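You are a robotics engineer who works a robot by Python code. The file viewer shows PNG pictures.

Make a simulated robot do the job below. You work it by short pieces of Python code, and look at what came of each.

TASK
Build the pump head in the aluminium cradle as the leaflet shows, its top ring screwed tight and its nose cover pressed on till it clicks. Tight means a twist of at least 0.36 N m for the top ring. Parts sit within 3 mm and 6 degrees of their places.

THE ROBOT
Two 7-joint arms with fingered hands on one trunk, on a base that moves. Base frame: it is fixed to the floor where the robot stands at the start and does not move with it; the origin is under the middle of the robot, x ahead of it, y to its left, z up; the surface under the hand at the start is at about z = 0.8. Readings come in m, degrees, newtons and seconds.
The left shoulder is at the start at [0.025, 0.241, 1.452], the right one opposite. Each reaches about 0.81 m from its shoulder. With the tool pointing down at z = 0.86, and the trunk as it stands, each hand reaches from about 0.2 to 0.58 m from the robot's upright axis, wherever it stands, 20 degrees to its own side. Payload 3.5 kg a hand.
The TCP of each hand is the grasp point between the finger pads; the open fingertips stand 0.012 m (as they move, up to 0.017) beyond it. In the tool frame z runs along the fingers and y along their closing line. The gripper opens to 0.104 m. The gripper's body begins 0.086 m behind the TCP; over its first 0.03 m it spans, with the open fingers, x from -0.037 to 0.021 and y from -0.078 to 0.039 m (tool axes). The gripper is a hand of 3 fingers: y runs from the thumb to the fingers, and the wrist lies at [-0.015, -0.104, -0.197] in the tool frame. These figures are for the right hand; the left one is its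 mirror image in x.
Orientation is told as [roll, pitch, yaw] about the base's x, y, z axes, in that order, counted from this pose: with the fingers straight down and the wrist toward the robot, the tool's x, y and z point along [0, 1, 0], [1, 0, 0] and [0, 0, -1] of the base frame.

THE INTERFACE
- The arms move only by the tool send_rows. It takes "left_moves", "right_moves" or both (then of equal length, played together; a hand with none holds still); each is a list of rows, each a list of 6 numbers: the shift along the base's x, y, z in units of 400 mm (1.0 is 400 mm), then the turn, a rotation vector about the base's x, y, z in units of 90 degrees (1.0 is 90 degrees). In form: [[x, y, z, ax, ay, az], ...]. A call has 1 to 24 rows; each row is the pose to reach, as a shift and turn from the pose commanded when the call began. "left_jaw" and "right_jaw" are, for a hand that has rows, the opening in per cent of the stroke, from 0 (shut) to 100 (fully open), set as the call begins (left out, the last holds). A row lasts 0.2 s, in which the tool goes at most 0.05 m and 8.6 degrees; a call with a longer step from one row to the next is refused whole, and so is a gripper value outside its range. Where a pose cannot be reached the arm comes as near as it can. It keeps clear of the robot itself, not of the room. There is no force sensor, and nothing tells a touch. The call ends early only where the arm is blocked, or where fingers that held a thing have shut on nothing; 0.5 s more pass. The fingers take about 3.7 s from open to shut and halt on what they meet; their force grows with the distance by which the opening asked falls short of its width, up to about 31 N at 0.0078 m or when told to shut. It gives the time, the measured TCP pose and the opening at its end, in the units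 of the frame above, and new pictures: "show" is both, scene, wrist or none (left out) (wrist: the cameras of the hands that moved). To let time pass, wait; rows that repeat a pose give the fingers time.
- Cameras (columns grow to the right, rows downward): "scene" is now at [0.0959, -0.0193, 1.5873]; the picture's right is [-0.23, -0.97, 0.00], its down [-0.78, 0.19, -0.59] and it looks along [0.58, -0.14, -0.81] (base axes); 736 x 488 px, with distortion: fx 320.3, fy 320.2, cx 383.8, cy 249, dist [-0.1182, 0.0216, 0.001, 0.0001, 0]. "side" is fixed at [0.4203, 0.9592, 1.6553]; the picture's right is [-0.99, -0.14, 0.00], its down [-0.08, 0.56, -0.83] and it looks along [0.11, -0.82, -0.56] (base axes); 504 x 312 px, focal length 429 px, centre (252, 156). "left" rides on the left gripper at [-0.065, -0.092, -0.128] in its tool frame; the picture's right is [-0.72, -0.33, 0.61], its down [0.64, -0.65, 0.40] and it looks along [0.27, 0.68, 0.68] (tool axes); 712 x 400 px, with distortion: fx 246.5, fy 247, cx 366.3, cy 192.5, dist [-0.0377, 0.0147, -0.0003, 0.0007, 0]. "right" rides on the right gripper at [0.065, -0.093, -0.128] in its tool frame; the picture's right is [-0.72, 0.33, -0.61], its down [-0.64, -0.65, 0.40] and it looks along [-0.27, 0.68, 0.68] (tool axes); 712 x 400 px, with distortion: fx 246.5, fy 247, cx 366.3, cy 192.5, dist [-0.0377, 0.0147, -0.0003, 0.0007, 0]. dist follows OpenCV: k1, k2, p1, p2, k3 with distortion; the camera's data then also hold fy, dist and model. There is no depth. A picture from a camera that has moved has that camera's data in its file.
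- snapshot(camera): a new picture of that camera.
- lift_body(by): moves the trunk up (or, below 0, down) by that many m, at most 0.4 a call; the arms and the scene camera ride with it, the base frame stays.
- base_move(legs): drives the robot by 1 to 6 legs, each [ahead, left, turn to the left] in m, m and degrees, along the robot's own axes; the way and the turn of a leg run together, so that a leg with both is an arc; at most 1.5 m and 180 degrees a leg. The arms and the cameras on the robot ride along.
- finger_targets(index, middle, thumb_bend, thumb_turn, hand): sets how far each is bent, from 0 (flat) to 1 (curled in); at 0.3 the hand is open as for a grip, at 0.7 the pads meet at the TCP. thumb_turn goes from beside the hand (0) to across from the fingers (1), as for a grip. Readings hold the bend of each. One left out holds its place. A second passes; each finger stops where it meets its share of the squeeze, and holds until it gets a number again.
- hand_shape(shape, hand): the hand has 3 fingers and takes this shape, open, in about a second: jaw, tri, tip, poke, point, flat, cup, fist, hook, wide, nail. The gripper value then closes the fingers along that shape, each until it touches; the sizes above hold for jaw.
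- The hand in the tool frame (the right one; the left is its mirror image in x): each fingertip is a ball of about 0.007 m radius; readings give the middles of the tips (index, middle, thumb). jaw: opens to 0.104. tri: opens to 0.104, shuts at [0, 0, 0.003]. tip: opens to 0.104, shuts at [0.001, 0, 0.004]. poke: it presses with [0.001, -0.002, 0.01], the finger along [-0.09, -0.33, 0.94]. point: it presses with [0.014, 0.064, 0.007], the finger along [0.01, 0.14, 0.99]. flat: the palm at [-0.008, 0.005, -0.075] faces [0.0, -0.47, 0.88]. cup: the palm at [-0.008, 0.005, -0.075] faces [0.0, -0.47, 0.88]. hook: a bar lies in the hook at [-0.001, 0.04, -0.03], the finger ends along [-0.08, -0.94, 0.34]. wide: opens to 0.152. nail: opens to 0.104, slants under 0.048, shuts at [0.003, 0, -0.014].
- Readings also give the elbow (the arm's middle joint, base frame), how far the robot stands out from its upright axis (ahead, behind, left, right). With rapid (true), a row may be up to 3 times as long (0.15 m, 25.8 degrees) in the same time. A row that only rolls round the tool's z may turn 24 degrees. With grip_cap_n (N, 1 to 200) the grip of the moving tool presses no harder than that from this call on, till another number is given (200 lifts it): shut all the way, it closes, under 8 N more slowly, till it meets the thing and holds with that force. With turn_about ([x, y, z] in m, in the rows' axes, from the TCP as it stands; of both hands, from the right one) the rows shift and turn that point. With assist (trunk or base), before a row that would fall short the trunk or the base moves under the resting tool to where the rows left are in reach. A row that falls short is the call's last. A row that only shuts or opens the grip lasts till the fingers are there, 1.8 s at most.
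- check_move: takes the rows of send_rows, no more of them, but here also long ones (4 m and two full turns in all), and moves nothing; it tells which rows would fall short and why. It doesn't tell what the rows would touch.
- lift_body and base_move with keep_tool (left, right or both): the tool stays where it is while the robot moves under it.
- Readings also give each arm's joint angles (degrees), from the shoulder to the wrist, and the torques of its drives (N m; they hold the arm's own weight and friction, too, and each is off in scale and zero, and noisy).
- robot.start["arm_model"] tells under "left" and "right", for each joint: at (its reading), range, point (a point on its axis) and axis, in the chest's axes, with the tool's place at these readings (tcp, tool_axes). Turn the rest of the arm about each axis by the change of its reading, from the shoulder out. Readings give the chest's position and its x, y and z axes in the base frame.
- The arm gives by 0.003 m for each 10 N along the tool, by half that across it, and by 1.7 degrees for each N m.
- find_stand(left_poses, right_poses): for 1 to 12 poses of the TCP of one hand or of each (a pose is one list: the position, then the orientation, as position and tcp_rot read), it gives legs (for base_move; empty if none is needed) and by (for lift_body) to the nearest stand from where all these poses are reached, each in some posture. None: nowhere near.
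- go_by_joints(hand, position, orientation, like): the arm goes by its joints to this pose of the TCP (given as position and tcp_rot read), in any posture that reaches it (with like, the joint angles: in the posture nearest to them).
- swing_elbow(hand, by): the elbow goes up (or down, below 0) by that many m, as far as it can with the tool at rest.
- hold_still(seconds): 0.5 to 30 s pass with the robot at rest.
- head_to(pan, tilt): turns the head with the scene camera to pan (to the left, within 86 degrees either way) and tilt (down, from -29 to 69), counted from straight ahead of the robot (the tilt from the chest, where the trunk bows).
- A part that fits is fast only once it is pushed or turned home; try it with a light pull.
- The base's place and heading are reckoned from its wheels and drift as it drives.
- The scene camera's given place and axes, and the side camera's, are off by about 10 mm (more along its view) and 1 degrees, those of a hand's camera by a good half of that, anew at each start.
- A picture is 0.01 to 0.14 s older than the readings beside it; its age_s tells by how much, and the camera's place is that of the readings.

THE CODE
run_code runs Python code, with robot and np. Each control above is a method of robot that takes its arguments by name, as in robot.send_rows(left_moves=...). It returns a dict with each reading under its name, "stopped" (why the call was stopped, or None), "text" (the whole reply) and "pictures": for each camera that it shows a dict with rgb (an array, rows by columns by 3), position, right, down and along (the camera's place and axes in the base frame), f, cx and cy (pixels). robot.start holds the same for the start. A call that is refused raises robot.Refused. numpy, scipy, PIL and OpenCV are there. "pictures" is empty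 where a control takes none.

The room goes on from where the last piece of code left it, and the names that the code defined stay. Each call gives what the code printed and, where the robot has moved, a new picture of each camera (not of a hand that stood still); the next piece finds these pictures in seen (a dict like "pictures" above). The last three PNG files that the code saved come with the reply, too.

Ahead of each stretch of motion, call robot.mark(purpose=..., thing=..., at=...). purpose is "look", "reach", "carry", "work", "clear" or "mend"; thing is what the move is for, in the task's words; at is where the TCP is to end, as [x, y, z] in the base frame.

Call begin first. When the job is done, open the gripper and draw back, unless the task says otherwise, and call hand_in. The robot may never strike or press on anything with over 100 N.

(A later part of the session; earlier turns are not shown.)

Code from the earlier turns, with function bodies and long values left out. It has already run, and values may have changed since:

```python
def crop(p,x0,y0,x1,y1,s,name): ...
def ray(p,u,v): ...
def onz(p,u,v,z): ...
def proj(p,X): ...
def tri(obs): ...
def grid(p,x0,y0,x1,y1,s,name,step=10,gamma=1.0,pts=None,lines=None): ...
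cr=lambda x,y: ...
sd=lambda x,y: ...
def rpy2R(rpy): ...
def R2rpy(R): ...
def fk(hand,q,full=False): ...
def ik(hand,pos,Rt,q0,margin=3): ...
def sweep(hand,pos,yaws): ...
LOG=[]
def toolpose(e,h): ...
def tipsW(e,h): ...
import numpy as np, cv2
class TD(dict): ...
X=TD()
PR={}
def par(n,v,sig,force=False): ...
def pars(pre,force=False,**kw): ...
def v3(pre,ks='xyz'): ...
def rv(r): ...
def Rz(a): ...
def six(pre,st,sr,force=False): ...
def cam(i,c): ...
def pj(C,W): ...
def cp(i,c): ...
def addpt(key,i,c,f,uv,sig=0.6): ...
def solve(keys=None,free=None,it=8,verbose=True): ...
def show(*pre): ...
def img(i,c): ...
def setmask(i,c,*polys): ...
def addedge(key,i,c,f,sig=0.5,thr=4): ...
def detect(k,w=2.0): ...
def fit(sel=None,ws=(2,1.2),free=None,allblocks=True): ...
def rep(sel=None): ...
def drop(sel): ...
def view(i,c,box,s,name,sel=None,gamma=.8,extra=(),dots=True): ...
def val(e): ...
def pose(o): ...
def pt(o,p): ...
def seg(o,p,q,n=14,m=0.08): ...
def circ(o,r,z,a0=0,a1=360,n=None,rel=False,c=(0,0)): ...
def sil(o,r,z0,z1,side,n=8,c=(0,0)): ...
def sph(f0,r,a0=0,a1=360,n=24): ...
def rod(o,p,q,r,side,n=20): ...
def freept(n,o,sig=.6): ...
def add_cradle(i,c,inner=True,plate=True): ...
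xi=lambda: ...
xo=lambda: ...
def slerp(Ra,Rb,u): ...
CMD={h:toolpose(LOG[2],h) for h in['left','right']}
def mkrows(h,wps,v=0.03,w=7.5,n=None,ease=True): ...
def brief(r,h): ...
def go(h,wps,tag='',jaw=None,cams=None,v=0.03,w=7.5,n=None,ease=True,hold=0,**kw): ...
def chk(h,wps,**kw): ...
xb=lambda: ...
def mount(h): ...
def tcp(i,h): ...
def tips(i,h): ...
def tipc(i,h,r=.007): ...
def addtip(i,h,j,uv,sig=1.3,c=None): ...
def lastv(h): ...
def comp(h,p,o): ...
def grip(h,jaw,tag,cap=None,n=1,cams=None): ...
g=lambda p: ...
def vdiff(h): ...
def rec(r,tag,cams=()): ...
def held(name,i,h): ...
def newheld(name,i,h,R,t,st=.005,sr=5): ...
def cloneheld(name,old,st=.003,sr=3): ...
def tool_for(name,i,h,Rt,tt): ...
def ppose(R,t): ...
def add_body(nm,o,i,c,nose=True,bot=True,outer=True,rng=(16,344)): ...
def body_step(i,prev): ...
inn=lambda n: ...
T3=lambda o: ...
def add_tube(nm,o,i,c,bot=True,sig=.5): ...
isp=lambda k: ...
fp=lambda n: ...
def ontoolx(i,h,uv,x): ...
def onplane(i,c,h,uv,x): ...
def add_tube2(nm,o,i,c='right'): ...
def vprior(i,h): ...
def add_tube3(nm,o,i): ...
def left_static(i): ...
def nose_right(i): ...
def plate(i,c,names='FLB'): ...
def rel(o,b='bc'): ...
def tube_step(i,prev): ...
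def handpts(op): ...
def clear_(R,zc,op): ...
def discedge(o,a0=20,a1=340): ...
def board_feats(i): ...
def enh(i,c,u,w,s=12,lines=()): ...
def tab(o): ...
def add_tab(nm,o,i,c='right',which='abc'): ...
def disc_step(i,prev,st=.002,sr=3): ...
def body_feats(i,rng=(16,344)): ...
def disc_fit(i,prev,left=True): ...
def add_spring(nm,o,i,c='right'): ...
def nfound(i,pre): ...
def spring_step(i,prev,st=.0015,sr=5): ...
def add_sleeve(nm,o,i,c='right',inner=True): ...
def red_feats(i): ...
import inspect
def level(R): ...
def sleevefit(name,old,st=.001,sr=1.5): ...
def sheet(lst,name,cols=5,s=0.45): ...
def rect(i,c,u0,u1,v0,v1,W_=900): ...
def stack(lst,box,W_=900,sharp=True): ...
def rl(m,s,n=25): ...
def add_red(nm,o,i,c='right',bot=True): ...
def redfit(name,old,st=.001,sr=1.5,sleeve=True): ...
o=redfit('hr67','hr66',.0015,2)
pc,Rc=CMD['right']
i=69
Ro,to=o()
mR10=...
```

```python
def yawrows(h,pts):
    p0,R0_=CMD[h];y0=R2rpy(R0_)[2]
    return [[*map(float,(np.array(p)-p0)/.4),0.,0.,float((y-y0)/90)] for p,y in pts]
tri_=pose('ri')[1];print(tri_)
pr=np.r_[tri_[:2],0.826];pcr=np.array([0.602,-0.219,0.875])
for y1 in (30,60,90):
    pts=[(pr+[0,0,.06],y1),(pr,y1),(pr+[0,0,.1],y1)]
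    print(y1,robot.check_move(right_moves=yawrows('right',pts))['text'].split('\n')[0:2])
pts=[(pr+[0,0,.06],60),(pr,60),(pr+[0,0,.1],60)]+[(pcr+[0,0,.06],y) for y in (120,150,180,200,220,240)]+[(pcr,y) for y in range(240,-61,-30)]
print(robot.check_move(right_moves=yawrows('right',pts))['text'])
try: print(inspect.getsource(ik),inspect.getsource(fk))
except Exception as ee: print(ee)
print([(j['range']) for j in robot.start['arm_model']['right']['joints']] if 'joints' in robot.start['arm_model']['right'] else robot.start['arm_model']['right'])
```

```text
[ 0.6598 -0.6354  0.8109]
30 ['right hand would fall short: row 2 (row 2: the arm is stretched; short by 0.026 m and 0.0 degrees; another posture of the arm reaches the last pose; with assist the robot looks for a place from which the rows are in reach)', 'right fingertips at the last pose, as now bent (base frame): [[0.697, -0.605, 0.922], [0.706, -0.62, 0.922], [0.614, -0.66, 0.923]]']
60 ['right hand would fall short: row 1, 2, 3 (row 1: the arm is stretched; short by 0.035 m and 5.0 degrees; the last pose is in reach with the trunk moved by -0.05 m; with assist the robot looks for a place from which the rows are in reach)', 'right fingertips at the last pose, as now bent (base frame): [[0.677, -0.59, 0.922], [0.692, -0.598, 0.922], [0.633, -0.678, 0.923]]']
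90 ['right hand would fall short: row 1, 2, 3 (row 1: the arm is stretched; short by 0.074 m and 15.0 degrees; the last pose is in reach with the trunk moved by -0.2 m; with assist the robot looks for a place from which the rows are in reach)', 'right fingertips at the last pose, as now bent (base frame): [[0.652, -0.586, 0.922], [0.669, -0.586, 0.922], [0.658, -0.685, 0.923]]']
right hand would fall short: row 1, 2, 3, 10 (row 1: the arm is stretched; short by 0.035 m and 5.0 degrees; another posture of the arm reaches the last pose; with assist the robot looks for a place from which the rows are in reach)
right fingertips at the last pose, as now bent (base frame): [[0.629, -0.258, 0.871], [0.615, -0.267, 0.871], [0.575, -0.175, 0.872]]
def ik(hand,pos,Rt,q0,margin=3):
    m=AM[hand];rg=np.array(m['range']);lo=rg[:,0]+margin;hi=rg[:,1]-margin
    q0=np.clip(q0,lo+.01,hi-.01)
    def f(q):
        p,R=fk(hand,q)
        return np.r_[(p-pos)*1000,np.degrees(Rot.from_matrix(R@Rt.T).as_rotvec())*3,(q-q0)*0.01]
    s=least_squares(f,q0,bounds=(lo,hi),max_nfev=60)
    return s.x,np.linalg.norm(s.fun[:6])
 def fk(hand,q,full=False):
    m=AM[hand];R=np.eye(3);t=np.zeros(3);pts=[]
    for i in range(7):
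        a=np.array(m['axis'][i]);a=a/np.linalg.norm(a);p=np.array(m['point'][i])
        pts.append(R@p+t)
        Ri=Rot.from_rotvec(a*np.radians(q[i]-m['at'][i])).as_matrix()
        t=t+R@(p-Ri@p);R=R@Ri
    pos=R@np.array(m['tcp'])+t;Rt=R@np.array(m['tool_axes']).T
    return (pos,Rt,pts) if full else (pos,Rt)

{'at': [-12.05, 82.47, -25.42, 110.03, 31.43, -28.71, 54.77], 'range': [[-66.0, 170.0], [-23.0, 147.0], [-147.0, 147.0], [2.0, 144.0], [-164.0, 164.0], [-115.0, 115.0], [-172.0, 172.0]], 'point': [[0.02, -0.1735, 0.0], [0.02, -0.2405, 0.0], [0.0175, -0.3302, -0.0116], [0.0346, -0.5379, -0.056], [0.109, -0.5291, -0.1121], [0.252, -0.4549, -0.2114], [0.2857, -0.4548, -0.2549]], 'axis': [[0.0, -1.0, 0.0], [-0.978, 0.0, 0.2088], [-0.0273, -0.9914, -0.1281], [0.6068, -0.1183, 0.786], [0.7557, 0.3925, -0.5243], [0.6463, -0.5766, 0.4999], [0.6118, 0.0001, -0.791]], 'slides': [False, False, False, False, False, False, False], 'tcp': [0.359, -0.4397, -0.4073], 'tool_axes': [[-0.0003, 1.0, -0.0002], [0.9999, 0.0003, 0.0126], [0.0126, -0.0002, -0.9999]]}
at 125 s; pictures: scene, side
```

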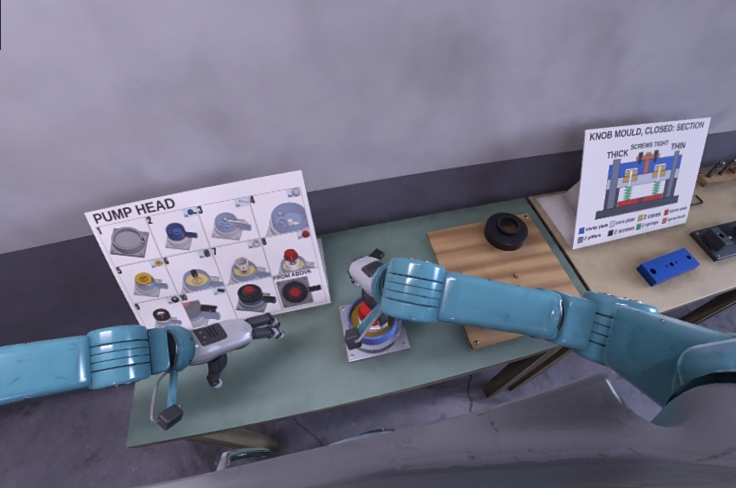

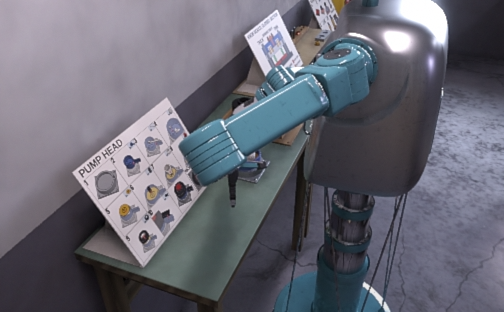

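```python
for y1 in (0,-15,-30):
    pts=[(pr+[0,0,.06],y1),(pr,y1),(pr+[0,0,.1],y1)]
    print(y1,robot.check_move(right_moves=yawrows('right',pts))['text'].split('\n')[0:1])
for ys in (180,200,220):
    pts=[(pr+[0,0,.06],-15),(pr,-15),(pr+[0,0,.06],-15),((pr+pcr)/2+[0,0,.08],45),(pcr+[0,0,.07],120),(pcr+[0,0,.06],ys)]+[(pcr,y) for y in range(ys,-61,-20)]
    print(ys,robot.check_move(right_moves=yawrows('right',pts))['text'].split('\n')[0:1])
e=LOG[-1];cP=np.array(e['chest position']);cA=np.array(e['chest axes'])
q=np.array(e['right_joint angles'])
for y in list(range(0,241,20)):
    q,err=ik('right',cA@(pcr-cP),cA@rpy2R([0,0,y]),q);_,_,pts=fk('right',q,True)
    print(y,np.round(q),round(err,1),np.round(cA.T@pts[3]+cP,3),np.round(cA.T@pts[5]+cP,3))
q=np.array(e['right_joint angles'])
for y in list(range(0,-101,-20)):
    q,err=ik('right',cA@(pcr-cP),cA@rpy2R([0,0,y]),q);_,_,pts=fk('right',q,True)
    print(y,np.round(q),round(err,1),np.round(cA.T@pts[3]+cP,3),np.round(cA.T@pts[5]+cP,3))
_,_,pts=fk('left',np.array(e['left_joint angles']),True);print([np.round(cA.T@p_+cP,3) for p_ in pts[3:]])
```

```text
0 ['every row is in reach']
-15 ['every row is in reach']
-30 ['every row is in reach']
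180 ['every row is in reach']
200 ['every row is in reach']
220 ['every row is in reach']
0 [ 28.  28. -66. 114.   3. -76.  56.] 0.0 [ 0.323 -0.453  1.061] [ 0.497 -0.234  1.072]
20 [ 34.  34. -70. 113.  17. -62.  40.] 0.0 [ 0.332 -0.485  1.087] [ 0.509 -0.269  1.072]
40 [ 42.  37. -75. 109.  36. -50.  17.] 0.0 [ 0.35  -0.506  1.114] [ 0.532 -0.298  1.072]
60 [ 48.  37. -79. 102.  61. -45. -15.] 0.0 [ 0.369 -0.51   1.132] [ 0.563 -0.317  1.072]
80 [ 51.  33. -77.  94.  80. -52. -47.] 0.0 [ 0.388 -0.498  1.134] [ 0.599 -0.325  1.072]
100 [ 53.  28. -76.  84.  91. -64. -71.] 0.0 [ 0.412 -0.476  1.136] [ 0.635 -0.319  1.072]
120 [ 57.  21. -78.  74.  95. -76. -91.] 0.0 [ 0.439 -0.449  1.141] [ 0.667 -0.302  1.072]
140 [  60.   14.  -81.   65.   96.  -87. -108.] 0.0 [ 0.463 -0.417  1.149] [ 0.692 -0.275  1.072]
160 [  63.    7.  -85.   58.   94.  -95. -124.] 0.0 [ 0.481 -0.385  1.158] [ 0.705 -0.241  1.072]
180 [  65.    2.  -91.   55.   91. -101. -140.] 0.0 [ 0.493 -0.358  1.166] [ 0.706 -0.204  1.072]
200 [  66.   -2.  -96.   56.   86. -104. -153.] 0.0 [ 0.499 -0.342  1.172] [ 0.695 -0.169  1.072]
220 [  68.   -3. -102.   61.   81. -105. -165.] 0.0 [ 0.502 -0.336  1.178] [ 0.672 -0.14   1.072]
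240 [  81.   -6. -123.   74.   90.  -92. -169.] 10.9 [ 0.523 -0.327  1.231] [ 0.628 -0.12   1.075]
0 [ 28.  28. -66. 114.   3. -76.  56.] 0.0 [ 0.323 -0.453  1.061] [ 0.497 -0.234  1.072]
-20 [ 24.  20. -64. 111.  -8. -90.  70.] 0.0 [ 0.322 -0.413  1.042] [ 0.499 -0.198  1.072]
-40 [  22.   11.  -61.  106.  -15. -101.   82.] 0.0 [ 0.328 -0.37   1.03 ] [ 0.512 -0.164  1.072]
-60 [  21.    3.  -58.   98.  -21. -111.   93.] 0.0 [ 0.337 -0.327  1.028] [ 0.537 -0.136  1.072]
-80 [  14.  -13.  -41.   89.  -41. -112.   94.] 0.0 [ 0.323 -0.246  1.029] [ 0.569 -0.119  1.072]
-100 [  12.  -20.  -32.   83.  -48. -112.  106.] 13.5 [ 0.328 -0.212  1.04 ] [ 0.59  -0.121  1.068]
[array([0.576, 0.356, 1.249]), array([0.598, 0.286, 1.19 ]), array([0.596, 0.122, 1.096]), array([0.606, 0.091, 1.052])]
at 125 s; pictures: scene, side
```

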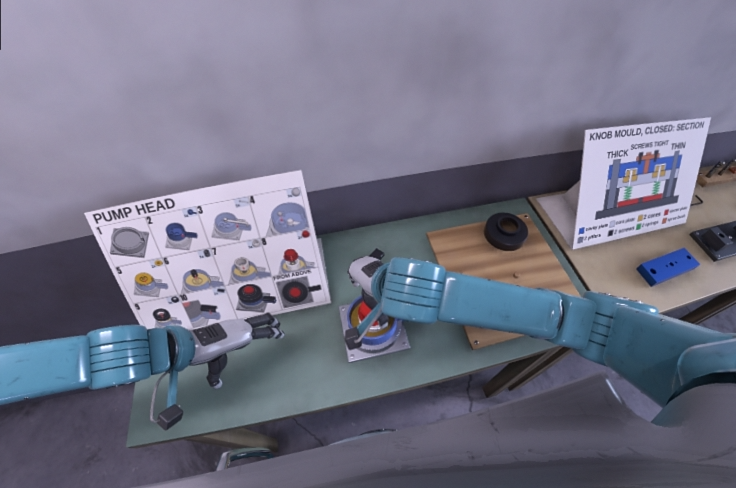

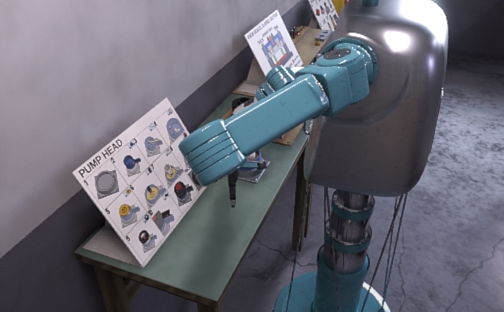

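```python
C=cp(65,'scene')
a=onz(C,335,230.5,0.8004);b=onz(C,520,199.5,0.8004);print(a,b)
d=(b-a)/np.linalg.norm(b-a);n=np.array([-d[1],d[0],0]);print(n,(a-tri_)@n,(a-np.array([0.764,-0.298,0.8]))@n)
for uv in [(573,250),(640,240)]: print(onz(C,*uv,0.80))
view(65,'scene',(420,140,660,300),5,'a.png')
```

```text
[ 0.888  -0.2534  0.8004] [ 0.7415 -0.7729  0.8004]
[ 0.9624 -0.2716  0.    ] 0.11589419524500828 0.10727710762002336
[ 0.5347 -0.7745  0.8   ]
[ 0.4617 -0.9824  0.8   ]
at 125 s; pictures: a.png
```

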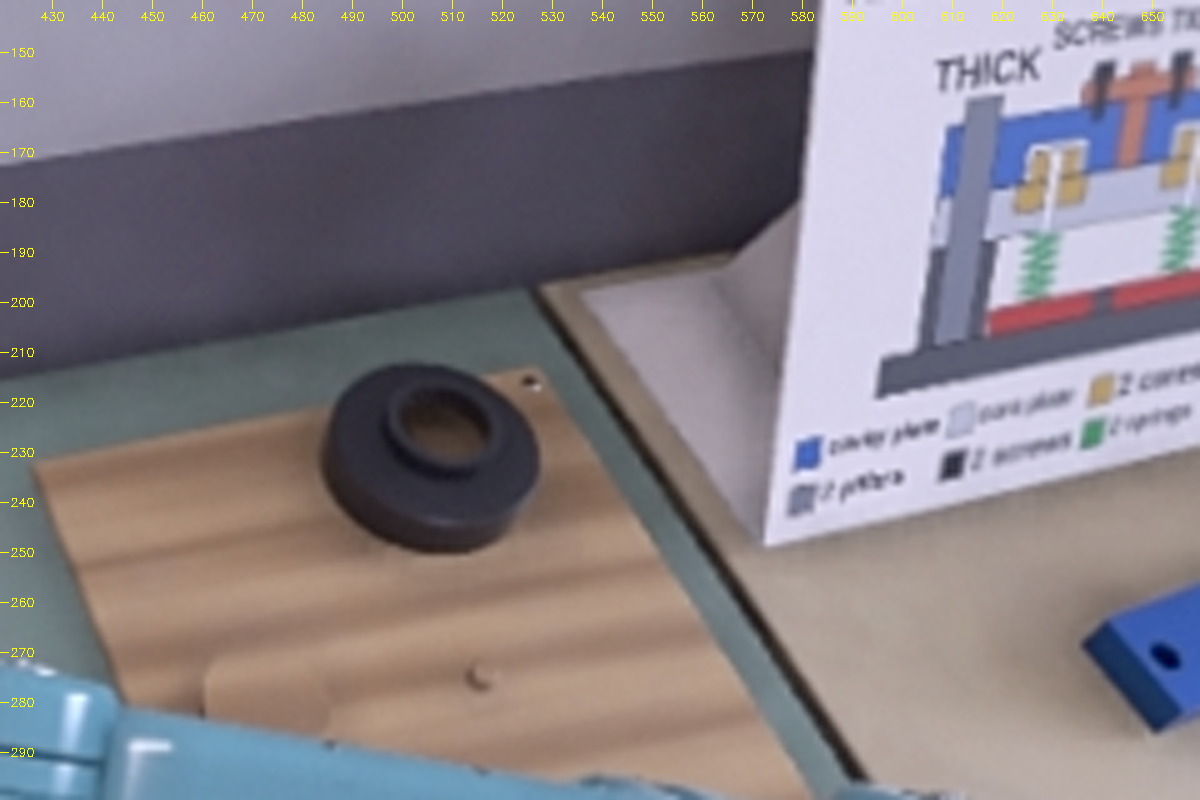

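```python
R=rpy2R([0,0,-12]); pg=tri_+[0,0,0.0175]-R@np.array([-0.0018,-0.001,0])+[0.001,0,0]
robot.mark(purpose='reach',thing='top ring',at=[float(x) for x in pg])
r=robot.hand_shape(shape='wide',hand='right');e=rec(r,'R wide',[]);brief(r,'right')
p0=CMD['right'][0]
e=go('right',[(np.r_[(p0*.6+pg*.4)[:2],0.925],[0,0,-5]),(pg+[-0.001,0.005,0.048],[0,0,-12]),(pg+[0,0,0.026],None)],'R above ring',jaw=87,cams=['right','scene'],v=0.036)
i=len(LOG)-1
RX=lambda o:[circ(o,'G.ro',0,n=72),circ(o,'G.ro','G.h',n=72),circ(o,'G.rc','G.hc',n=48),circ(o,'G.ri','G.hc',n=48)]
view(i,'right',(240,130,480,360),5,'a.png',extra=RX('ri'),gamma=0.55)
view(i,'scene',(420,140,660,300),5,'b.png')
```

```text
# 70 R wide stopped: None
t 126.3 pos [0.6009, -0.2175, 0.9298] rot [-0.3, 0.1, 0.1] w 0.1492 bend [0.15, 0.18, 0.0, 1.0]
 tips [[0.0064, 0.0814, -0.0137], [-0.0111, 0.0792, -0.0105], [-0.0004, -0.083, -0.0142]] 
 q [31.2, 27.3, -64.0, 122.4, 7.4, -86.1, 55.0] tau [8.06, -0.32, 4.03, 4.29, -0.45, 0.26, -0.01] chest [0.2744, -0.0704, 1.312]
 cmd [ 0.604  -0.2172  0.9302] [0. 0. 0.]
# 71 R above ring stopped: None
t 129.6 pos [0.6622, -0.6321, 0.856] rot [-0.2, 0.2, -12.1] w 0.1312 bend [0.21, 0.22, 0.0, 1.0]
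 tips [[0.006, 0.0735, -0.0063], [-0.0107, 0.073, -0.0052], [-0.0001, -0.0739, -0.0068]] 
 q [39.6, 51.9, -51.2, 64.6, 61.7, -34.2, 5.2] tau [10.14, 6.85, 5.19, 1.94, 0.02, 0.42, -0.01] chest [0.2754, -0.0688, 1.3112]
 cmd [ 0.6622 -0.6338  0.8544] [  0.   0. -12.]
["right joints allow a turn about the tool's z of: [100.0, 0.0]"]
at 130 s; pictures: scene, right, side, a.png, b.png
```

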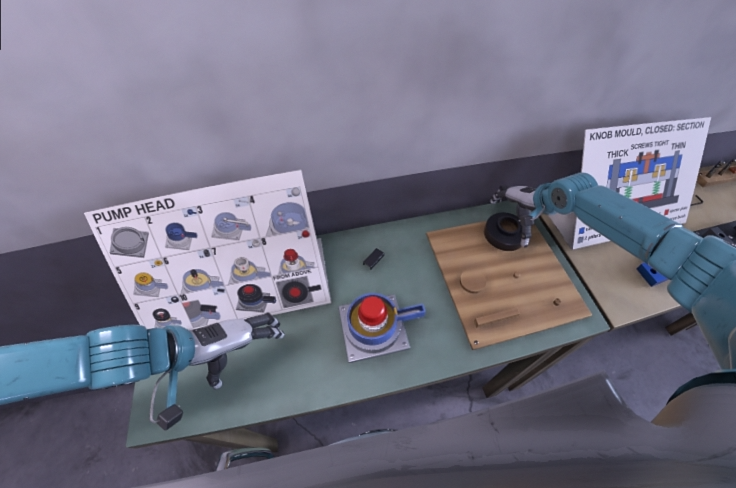

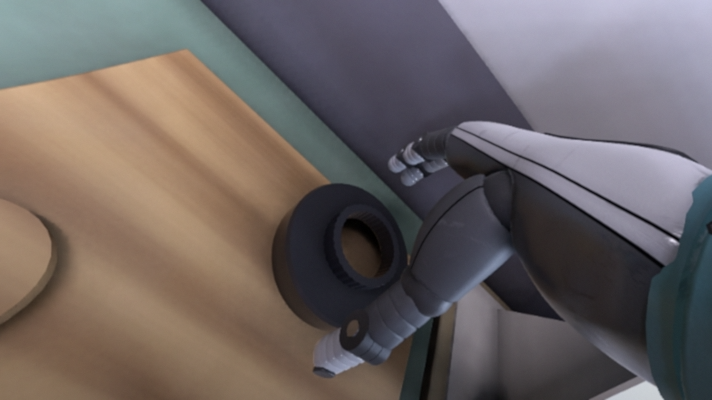

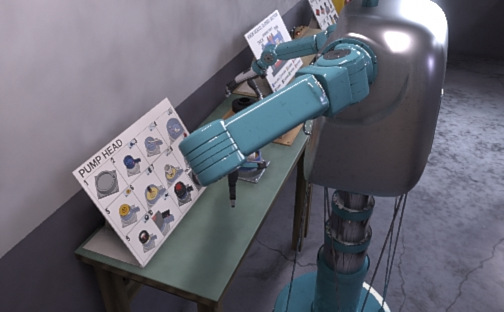

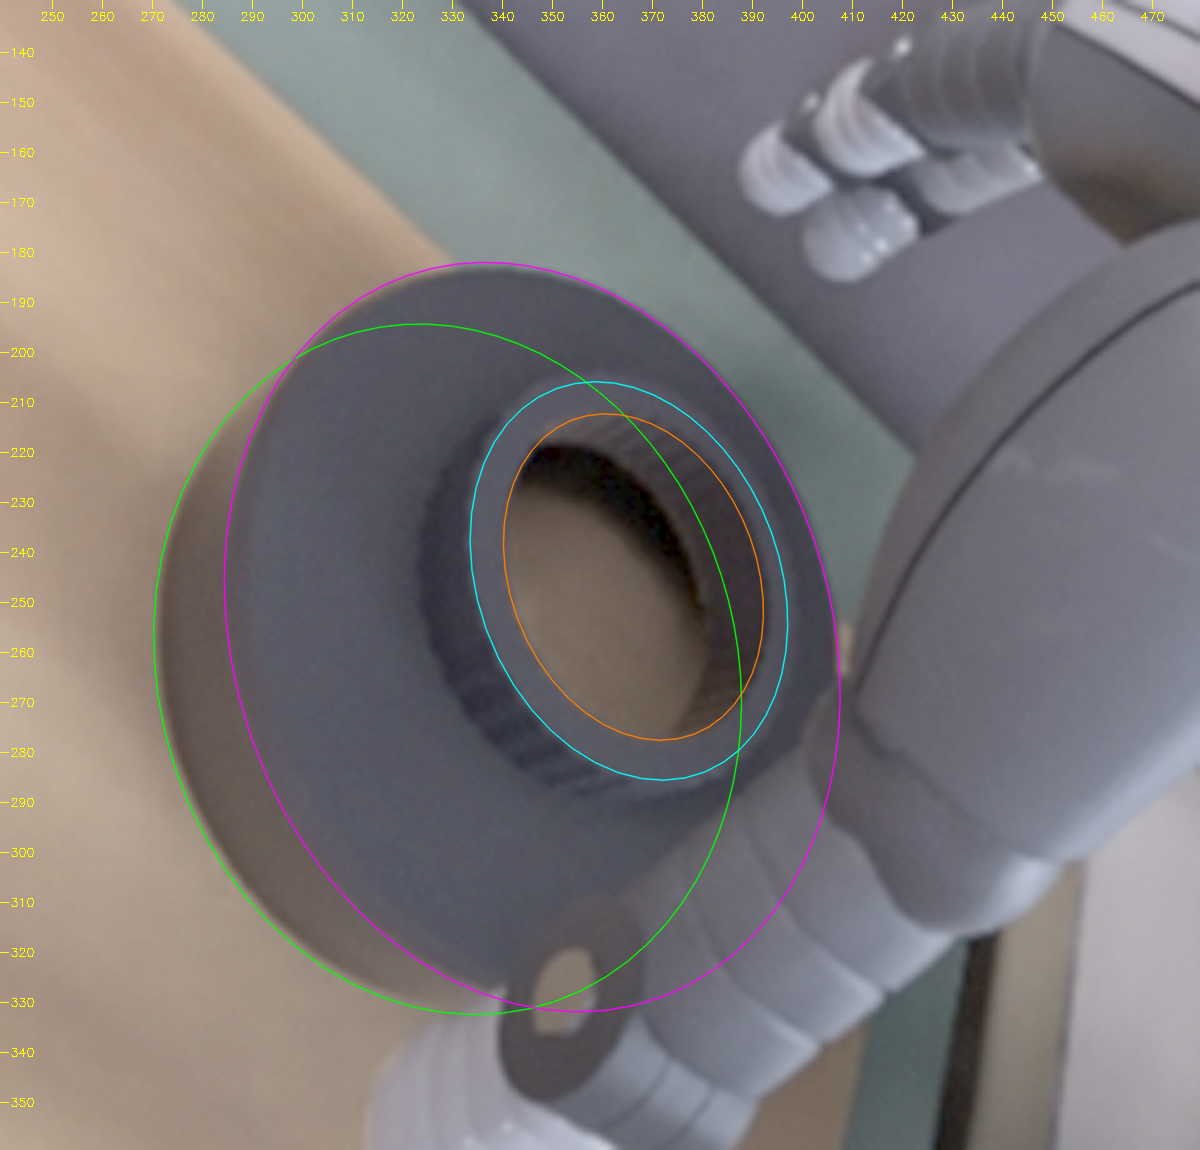

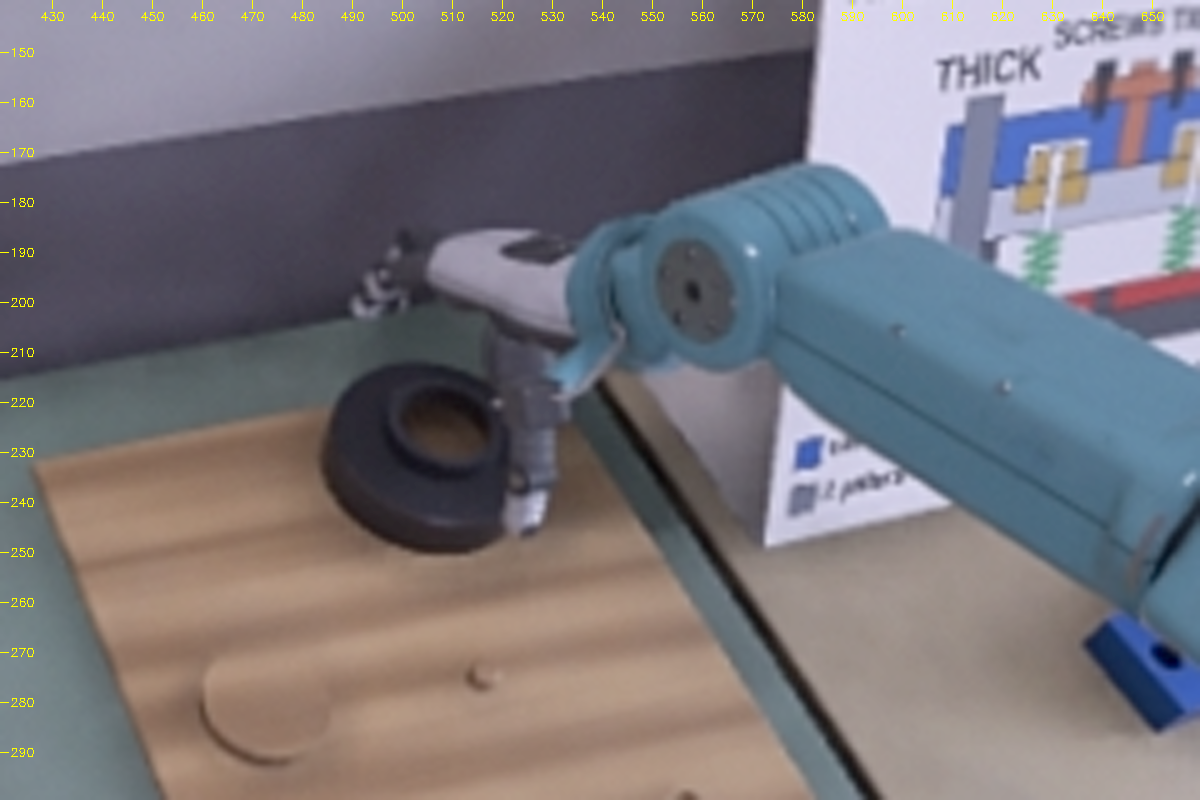

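```python
i=71
mW1=[(712,165),(600,135),(470,115),(420,128),(385,160),(400,188),(440,186),(418,215),(410,250),(398,275),(380,296),(360,306),(342,312),(336,326),(312,340),(308,375),(340,382),(400,360),(445,315),(508,255),(540,315),(650,400),(712,400)]
setmask(71,'right',mW1)
for k in ('G.rc','G.ri','G.hc'): PR[k]=(X[k],0.002)
pars('G',hb=(0.023,0.003),hs=(0.026,0.002))
def add_ring(nm,o,i,c='right',inner=True,bot=(-85,85),top=(100,260)):
    if bot: addedge(nm+'.bot',i,c,circ(o,'G.ro',0,*bot,24,rel=True))
    if top: addedge(nm+'.top',i,c,circ(o,'G.ro','G.h',*top,24,rel=True),sig=.8)
    for s_ in(-1,1): addedge(nm+'.s%d'%s_,i,c,sil(o,'G.ro',0.001,0.022,s_,8))
    if inner:
        addedge(nm+'.in',i,c,circ(o,'G.ri','G.hc',n=36,rel=True),thr=2)
        addedge(nm+'.cf',i,c,circ(o,'G.rc','G.hs',-60,60,12,rel=True),thr=2,sig=.8)
        addedge(nm+'.ct',i,c,circ(o,'G.rc','G.hc',-60,60,12,rel=True),thr=2,sig=.8)
add_ring('ri','ri',71);add_ring('ri','ri',63)
addedge('ri.ib',71,'right',circ('ri','G.ri','G.hb',130,230,14,rel=True),thr=2);addedge('ri.ib',63,'right',circ('ri','G.ri','G.hb',135,225,14,rel=True),thr=2)
fit(lambda k:k[2].startswith('ri.'),ws=(3,1.5,1.2))
show('ri','G','bd')
p,R=tcp(71,'right');print(R.T@(pose('ri')[1]-p))
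view(71,'right',(250,170,430,350),6,'a.png',gamma=0.55)
pt_=pose('ri')[1]+[0,0,0.0185]-rpy2R([0,0,-12])@np.array([-0.0018,-0.001,0])
pc,Rc=comp('right',pt_,[0,0,-12]);print(pt_,pc,R2rpy(Rc))
e=go('right',[(pc+[0,0,0.012],None),(pc,None)],'R at ring',jaw=81,cams=['right','scene'],v=0.014)
view(72,'right',(240,130,480,360),5,'b.png',extra=RX('ri'),gamma=0.55)
p,R=tcp(72,'right');print(R.T@(pose('ri')[1]-p))
```

```text
n 12973 params 828 med|r| 0.25
n 12969 params 828 med|r| 0.25
n 12967 params 828 med|r| 0.25
ri x=659.96(0.28) y=-635.24(0.28)
G ro=53.91(0.15) h=25.31(0.30) rc=29.09(0.14) ri=23.39(0.07) hc=39.86(0.20) hb=24.71(0.23) hs=27.18(0.30)
bd z=810.78(0.35)
[-0.0038 -0.0011  0.0454]
[ 0.6613 -0.6337  0.8293] [ 0.6615 -0.6359  0.8275] [  0.1364  -0.2098 -11.8976]
# 72 R at ring stopped: None
t 130.7 pos [0.66, -0.6355, 0.8275] rot [-0.3, 0.2, -12.2] w 0.1248 bend [0.26, 0.25, 0.0, 1.0]
 tips [[0.0054, 0.0669, -0.0034], [-0.0108, 0.0693, -0.0016], [-0.0007, -0.0682, -0.0041]] 
 q [38.9, 48.3, -51.4, 57.7, 64.6, -30.6, -0.5] tau [10.37, 6.85, 4.73, 2.25, -0.06, 0.48, 0.0] chest [0.2754, -0.0689, 1.3113]
 cmd [ 0.6615 -0.6359  0.8275] [  0.   0. -12.]
["right joints allow a turn about the tool's z of: [0.0, 0.0]"]
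[0.0004 0.0002 0.0168]
at 131 s; pictures: scene, right, side, a.png, b.png
```

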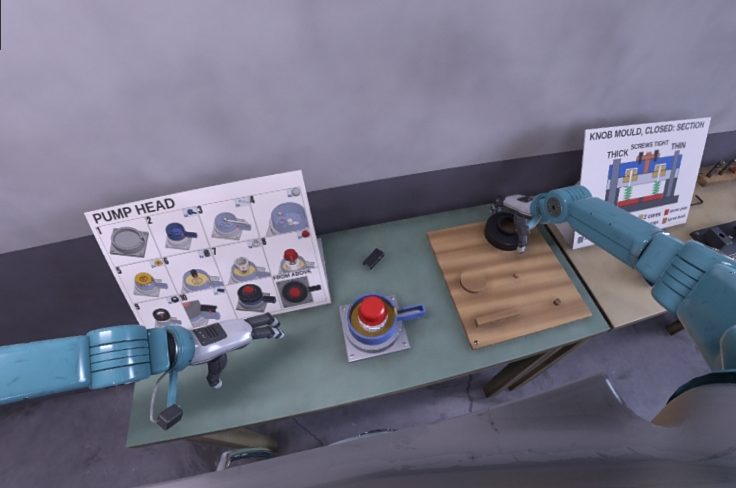

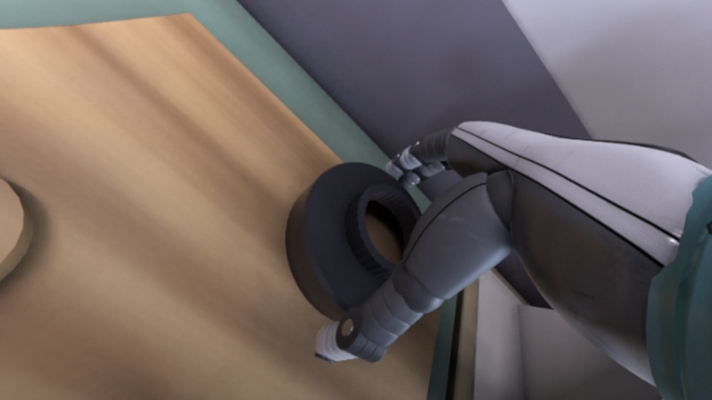

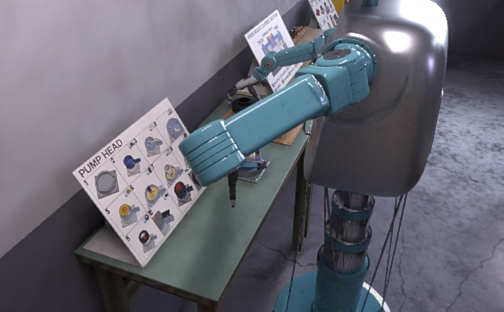

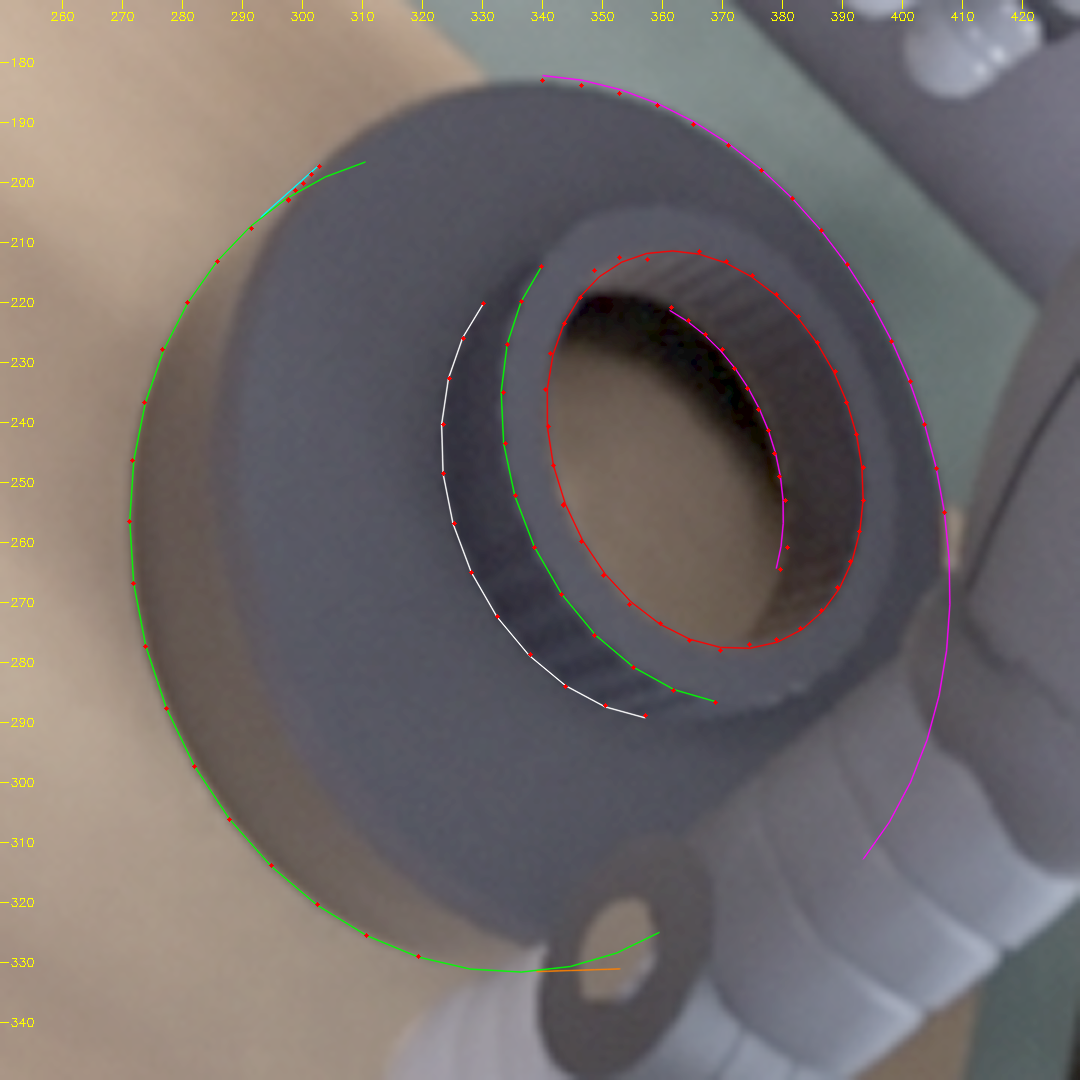

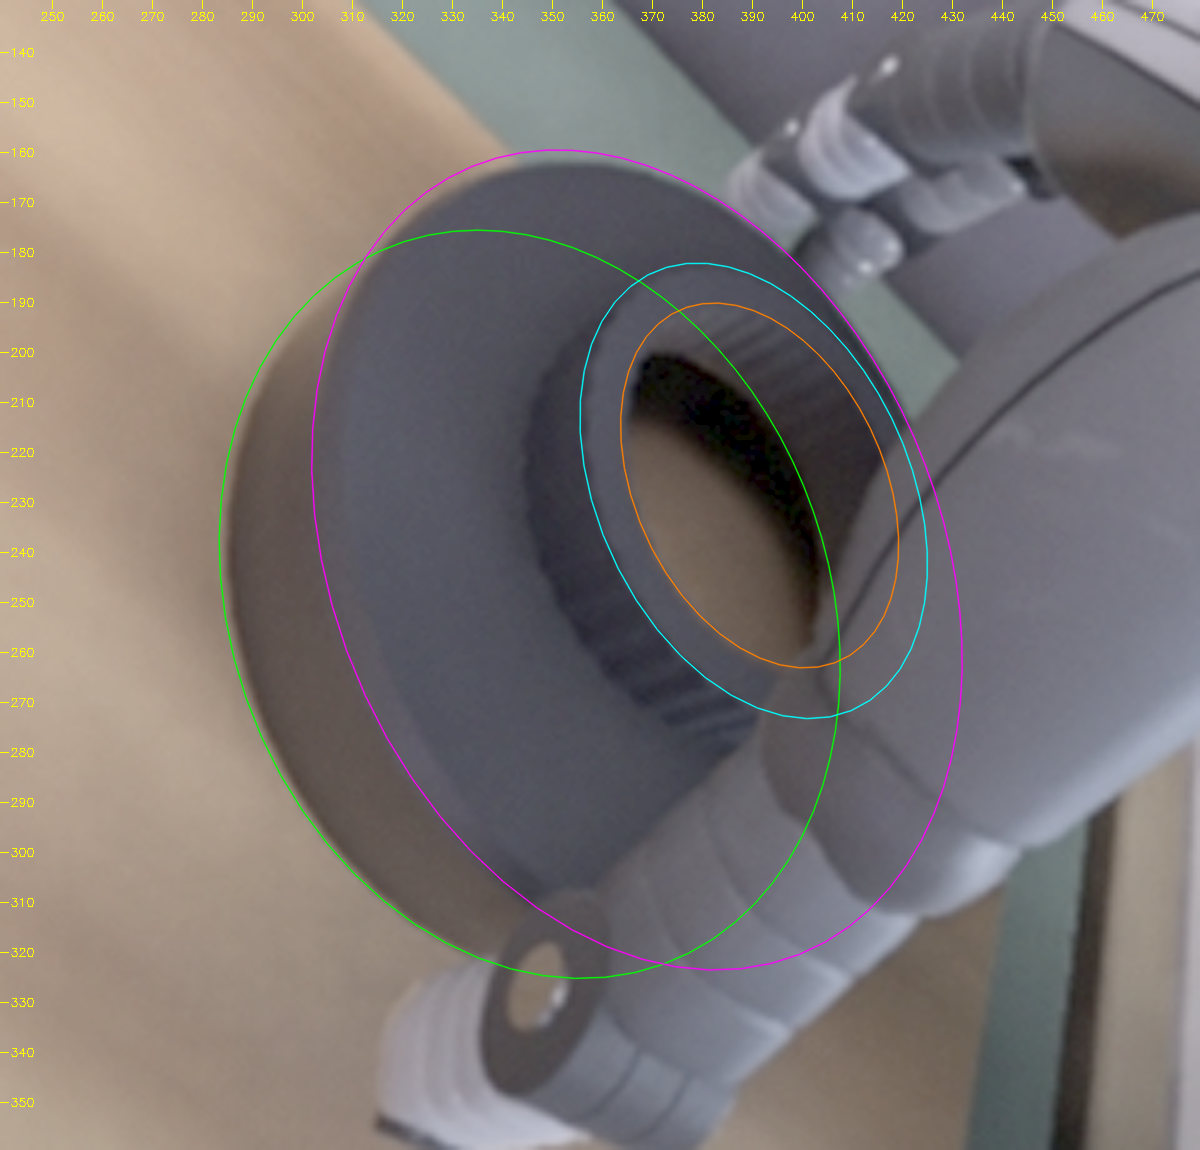

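```python
e=grip('right',0,'R grip ring',cap=14,cams=['right','scene'])
view(73,'right',(240,130,480,370),5,'a.png',extra=RX('ri'),gamma=0.55)
view(73,'scene',(470,170,570,260),10,'b.png',gamma=0.6)
```

```text
# 73 R grip ring stopped: None
t 132.2 pos [0.6587, -0.6344, 0.8285] rot [-0.2, 0.2, -12.3] w 0.1047 bend [0.29, 0.3, 0.33, 0.97]
 tips [[0.0061, 0.0595, 0.0018], [-0.0111, 0.0591, 0.0031], [0.0008, -0.0604, 0.0012]] 
 q [39.1, 48.4, -51.4, 57.9, 64.4, -30.9, -0.2] tau [9.78, 6.19, 4.15, 1.35, -0.04, 0.27, 0.01] chest [0.2752, -0.0685, 1.3113]
 cmd [ 0.6615 -0.6359  0.8275] [  0.   0. -12.]
["right joints allow a turn about the tool's z of: [0.0, 0.0]"]
at 132 s; pictures: scene, right, side, a.png, b.png
```

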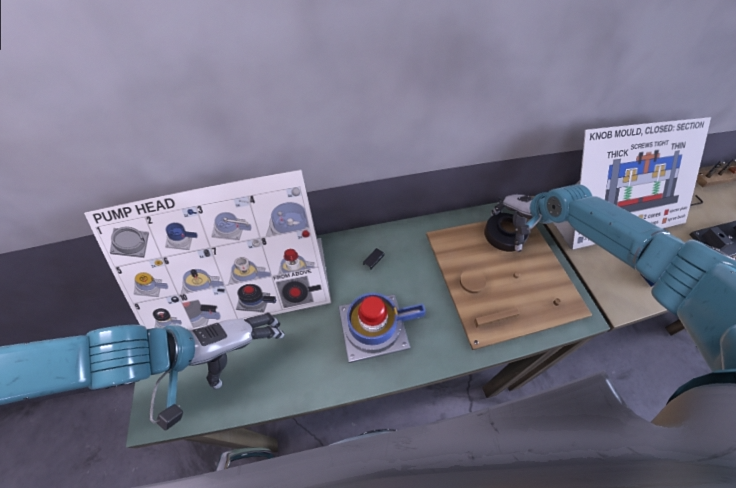

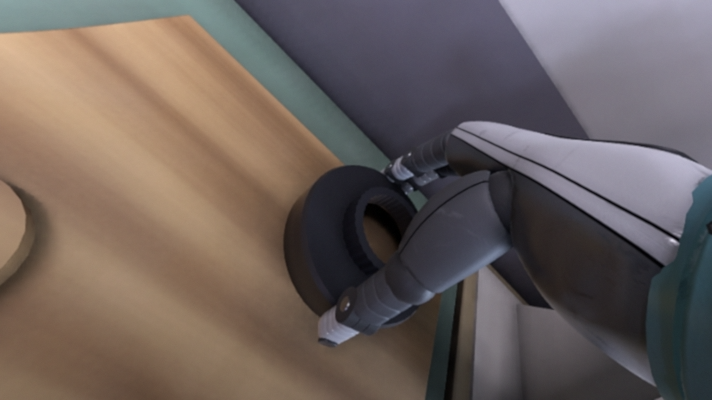

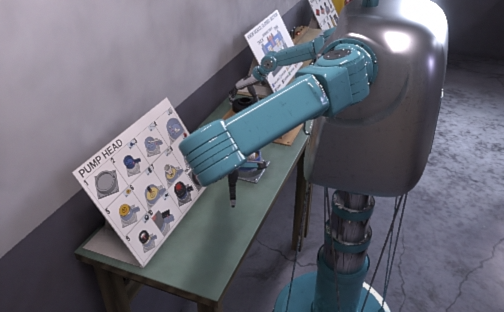

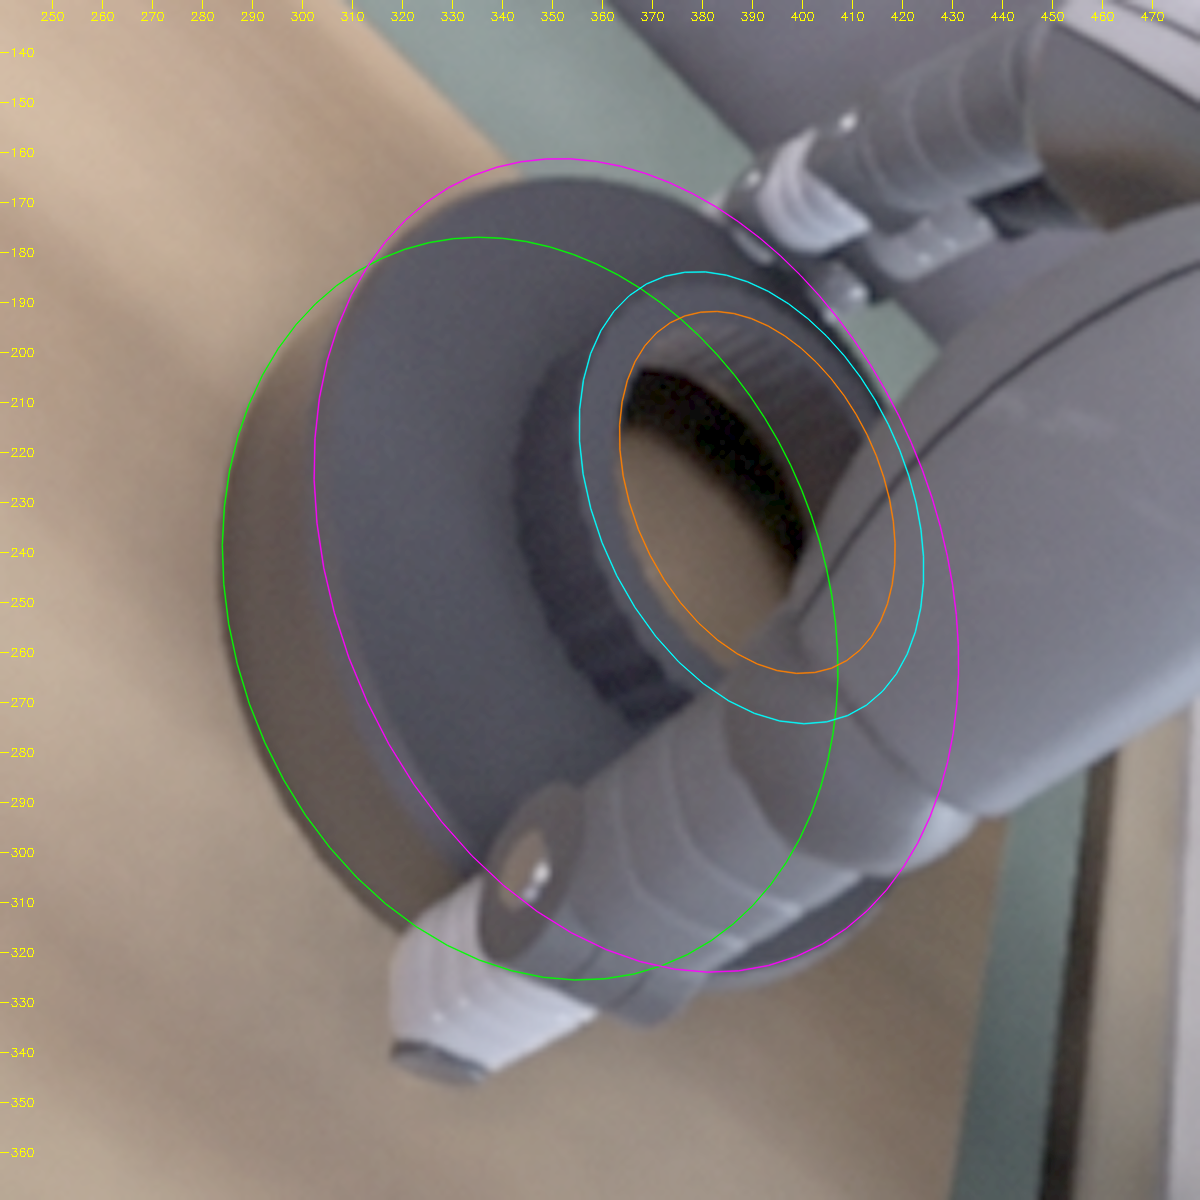

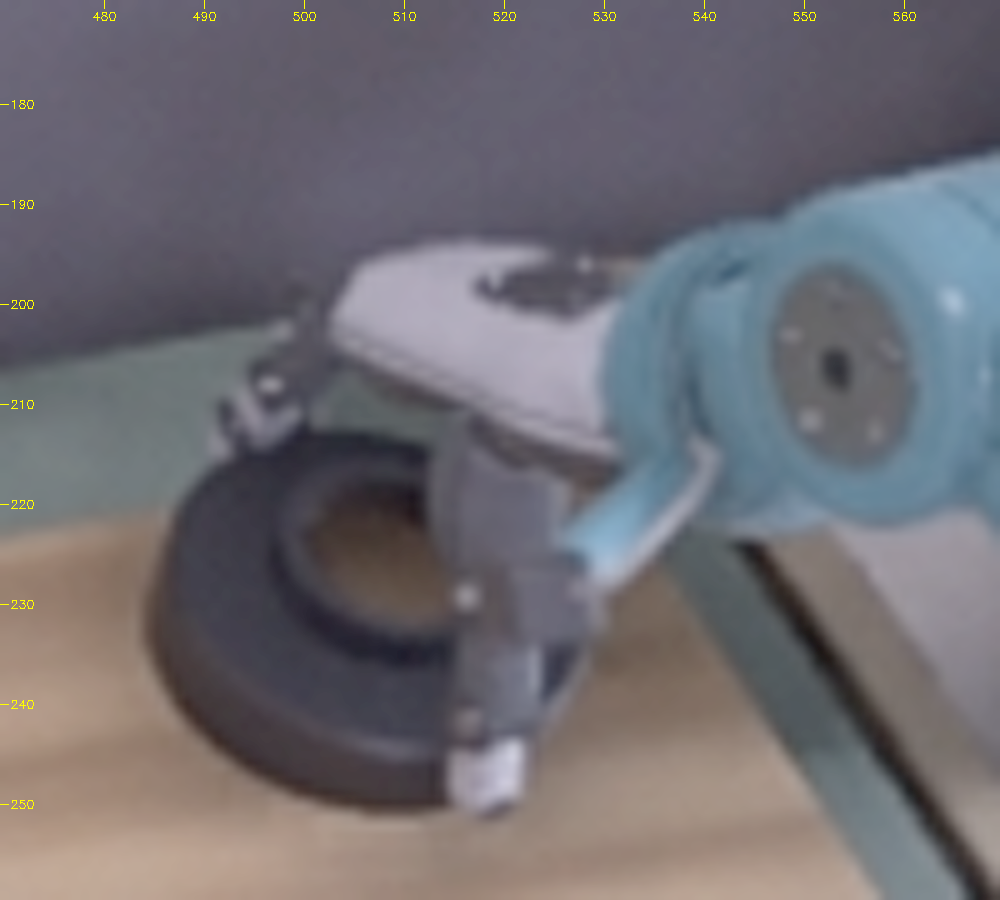

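```python
mW2=[(712,165),(600,135),(470,115),(430,128),(395,150),(378,170),(395,183),(410,200),(425,202),(408,226),(396,252),(384,266),(360,283),(345,285),(334,302),(315,318),(314,345),(338,350),(375,338),(385,322),(412,306),(445,296),(508,255),(540,315),(650,400),(712,400)]
newheld('hg73',73,'right',*pose('ri'),st=.003,sr=2)
setmask(73,'right',mW2);o=held('hg73',73,'right');add_ring('hg',o,73)
fit(lambda k:k[0]==73,ws=(4,2,1.2))
p,R=tcp(73,'right');print(R.T@(o()[1]-p),ppose(*o()))
robot.mark(purpose='carry',thing='top ring',at=[0.6,-0.22,0.88])
p0=CMD['right'][0]
e=go('right',[(p0+[-0.001,0.003,0.014],None),(p0+[-0.006,0.025,0.035],[0,0,-6])],'R lift ring',cams=['right','scene'],v=0.016)
setmask(74,'right',mW2);cloneheld('hg74','hg73',.003,4);o=held('hg74',74,'right');add_ring('hg',o,74)
fit(lambda k:k[0]==74,ws=(4,2,1.2))
p,R=tcp(74,'right');print(R.T@(o()[1]-p),ppose(*o()))
view(74,'right',(240,130,480,370),5,'a.png',gamma=0.55)
```

```text
n 13038 params 840 med|r| 0.25
n 13035 params 840 med|r| 0.25
n 13034 params 840 med|r| 0.25
[-0.0016 -0.0016  0.0186] (array([ 657.6, -635.8,  810.5]), array([-0.  ,  0.13, -0.46]))
# 74 R lift ring stopped: None
t 133.5 pos [0.6534, -0.6094, 0.863] rot [-0.2, 0.0, -5.9] w 0.104 bend [0.29, 0.3, 0.33, 0.97]
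 tips [[0.0061, 0.0595, 0.0018], [-0.0105, 0.059, 0.004], [0.0008, -0.0604, 0.0012]] 
 q [37.4, 54.7, -51.0, 71.4, 63.8, -34.5, 1.8] tau [10.5, 7.83, 5.84, 2.58, 0.05, 0.47, -0.02] chest [0.2755, -0.0689, 1.3112]
 cmd [ 0.6555 -0.6109  0.8625] [ 0.  0. -6.]
["right joints allow a turn about the tool's z of: [120.0, 0.0]"]
n 13102 params 852 med|r| 0.25
n 13105 params 852 med|r| 0.25
n 13106 params 852 med|r| 0.25
[-0.0026 -0.0015  0.0194] (array([ 652.3, -612.4,  843.7]), array([ 6.28,  0.23, -2.6 ]))
at 133 s; pictures: scene, right, side, a.png
```

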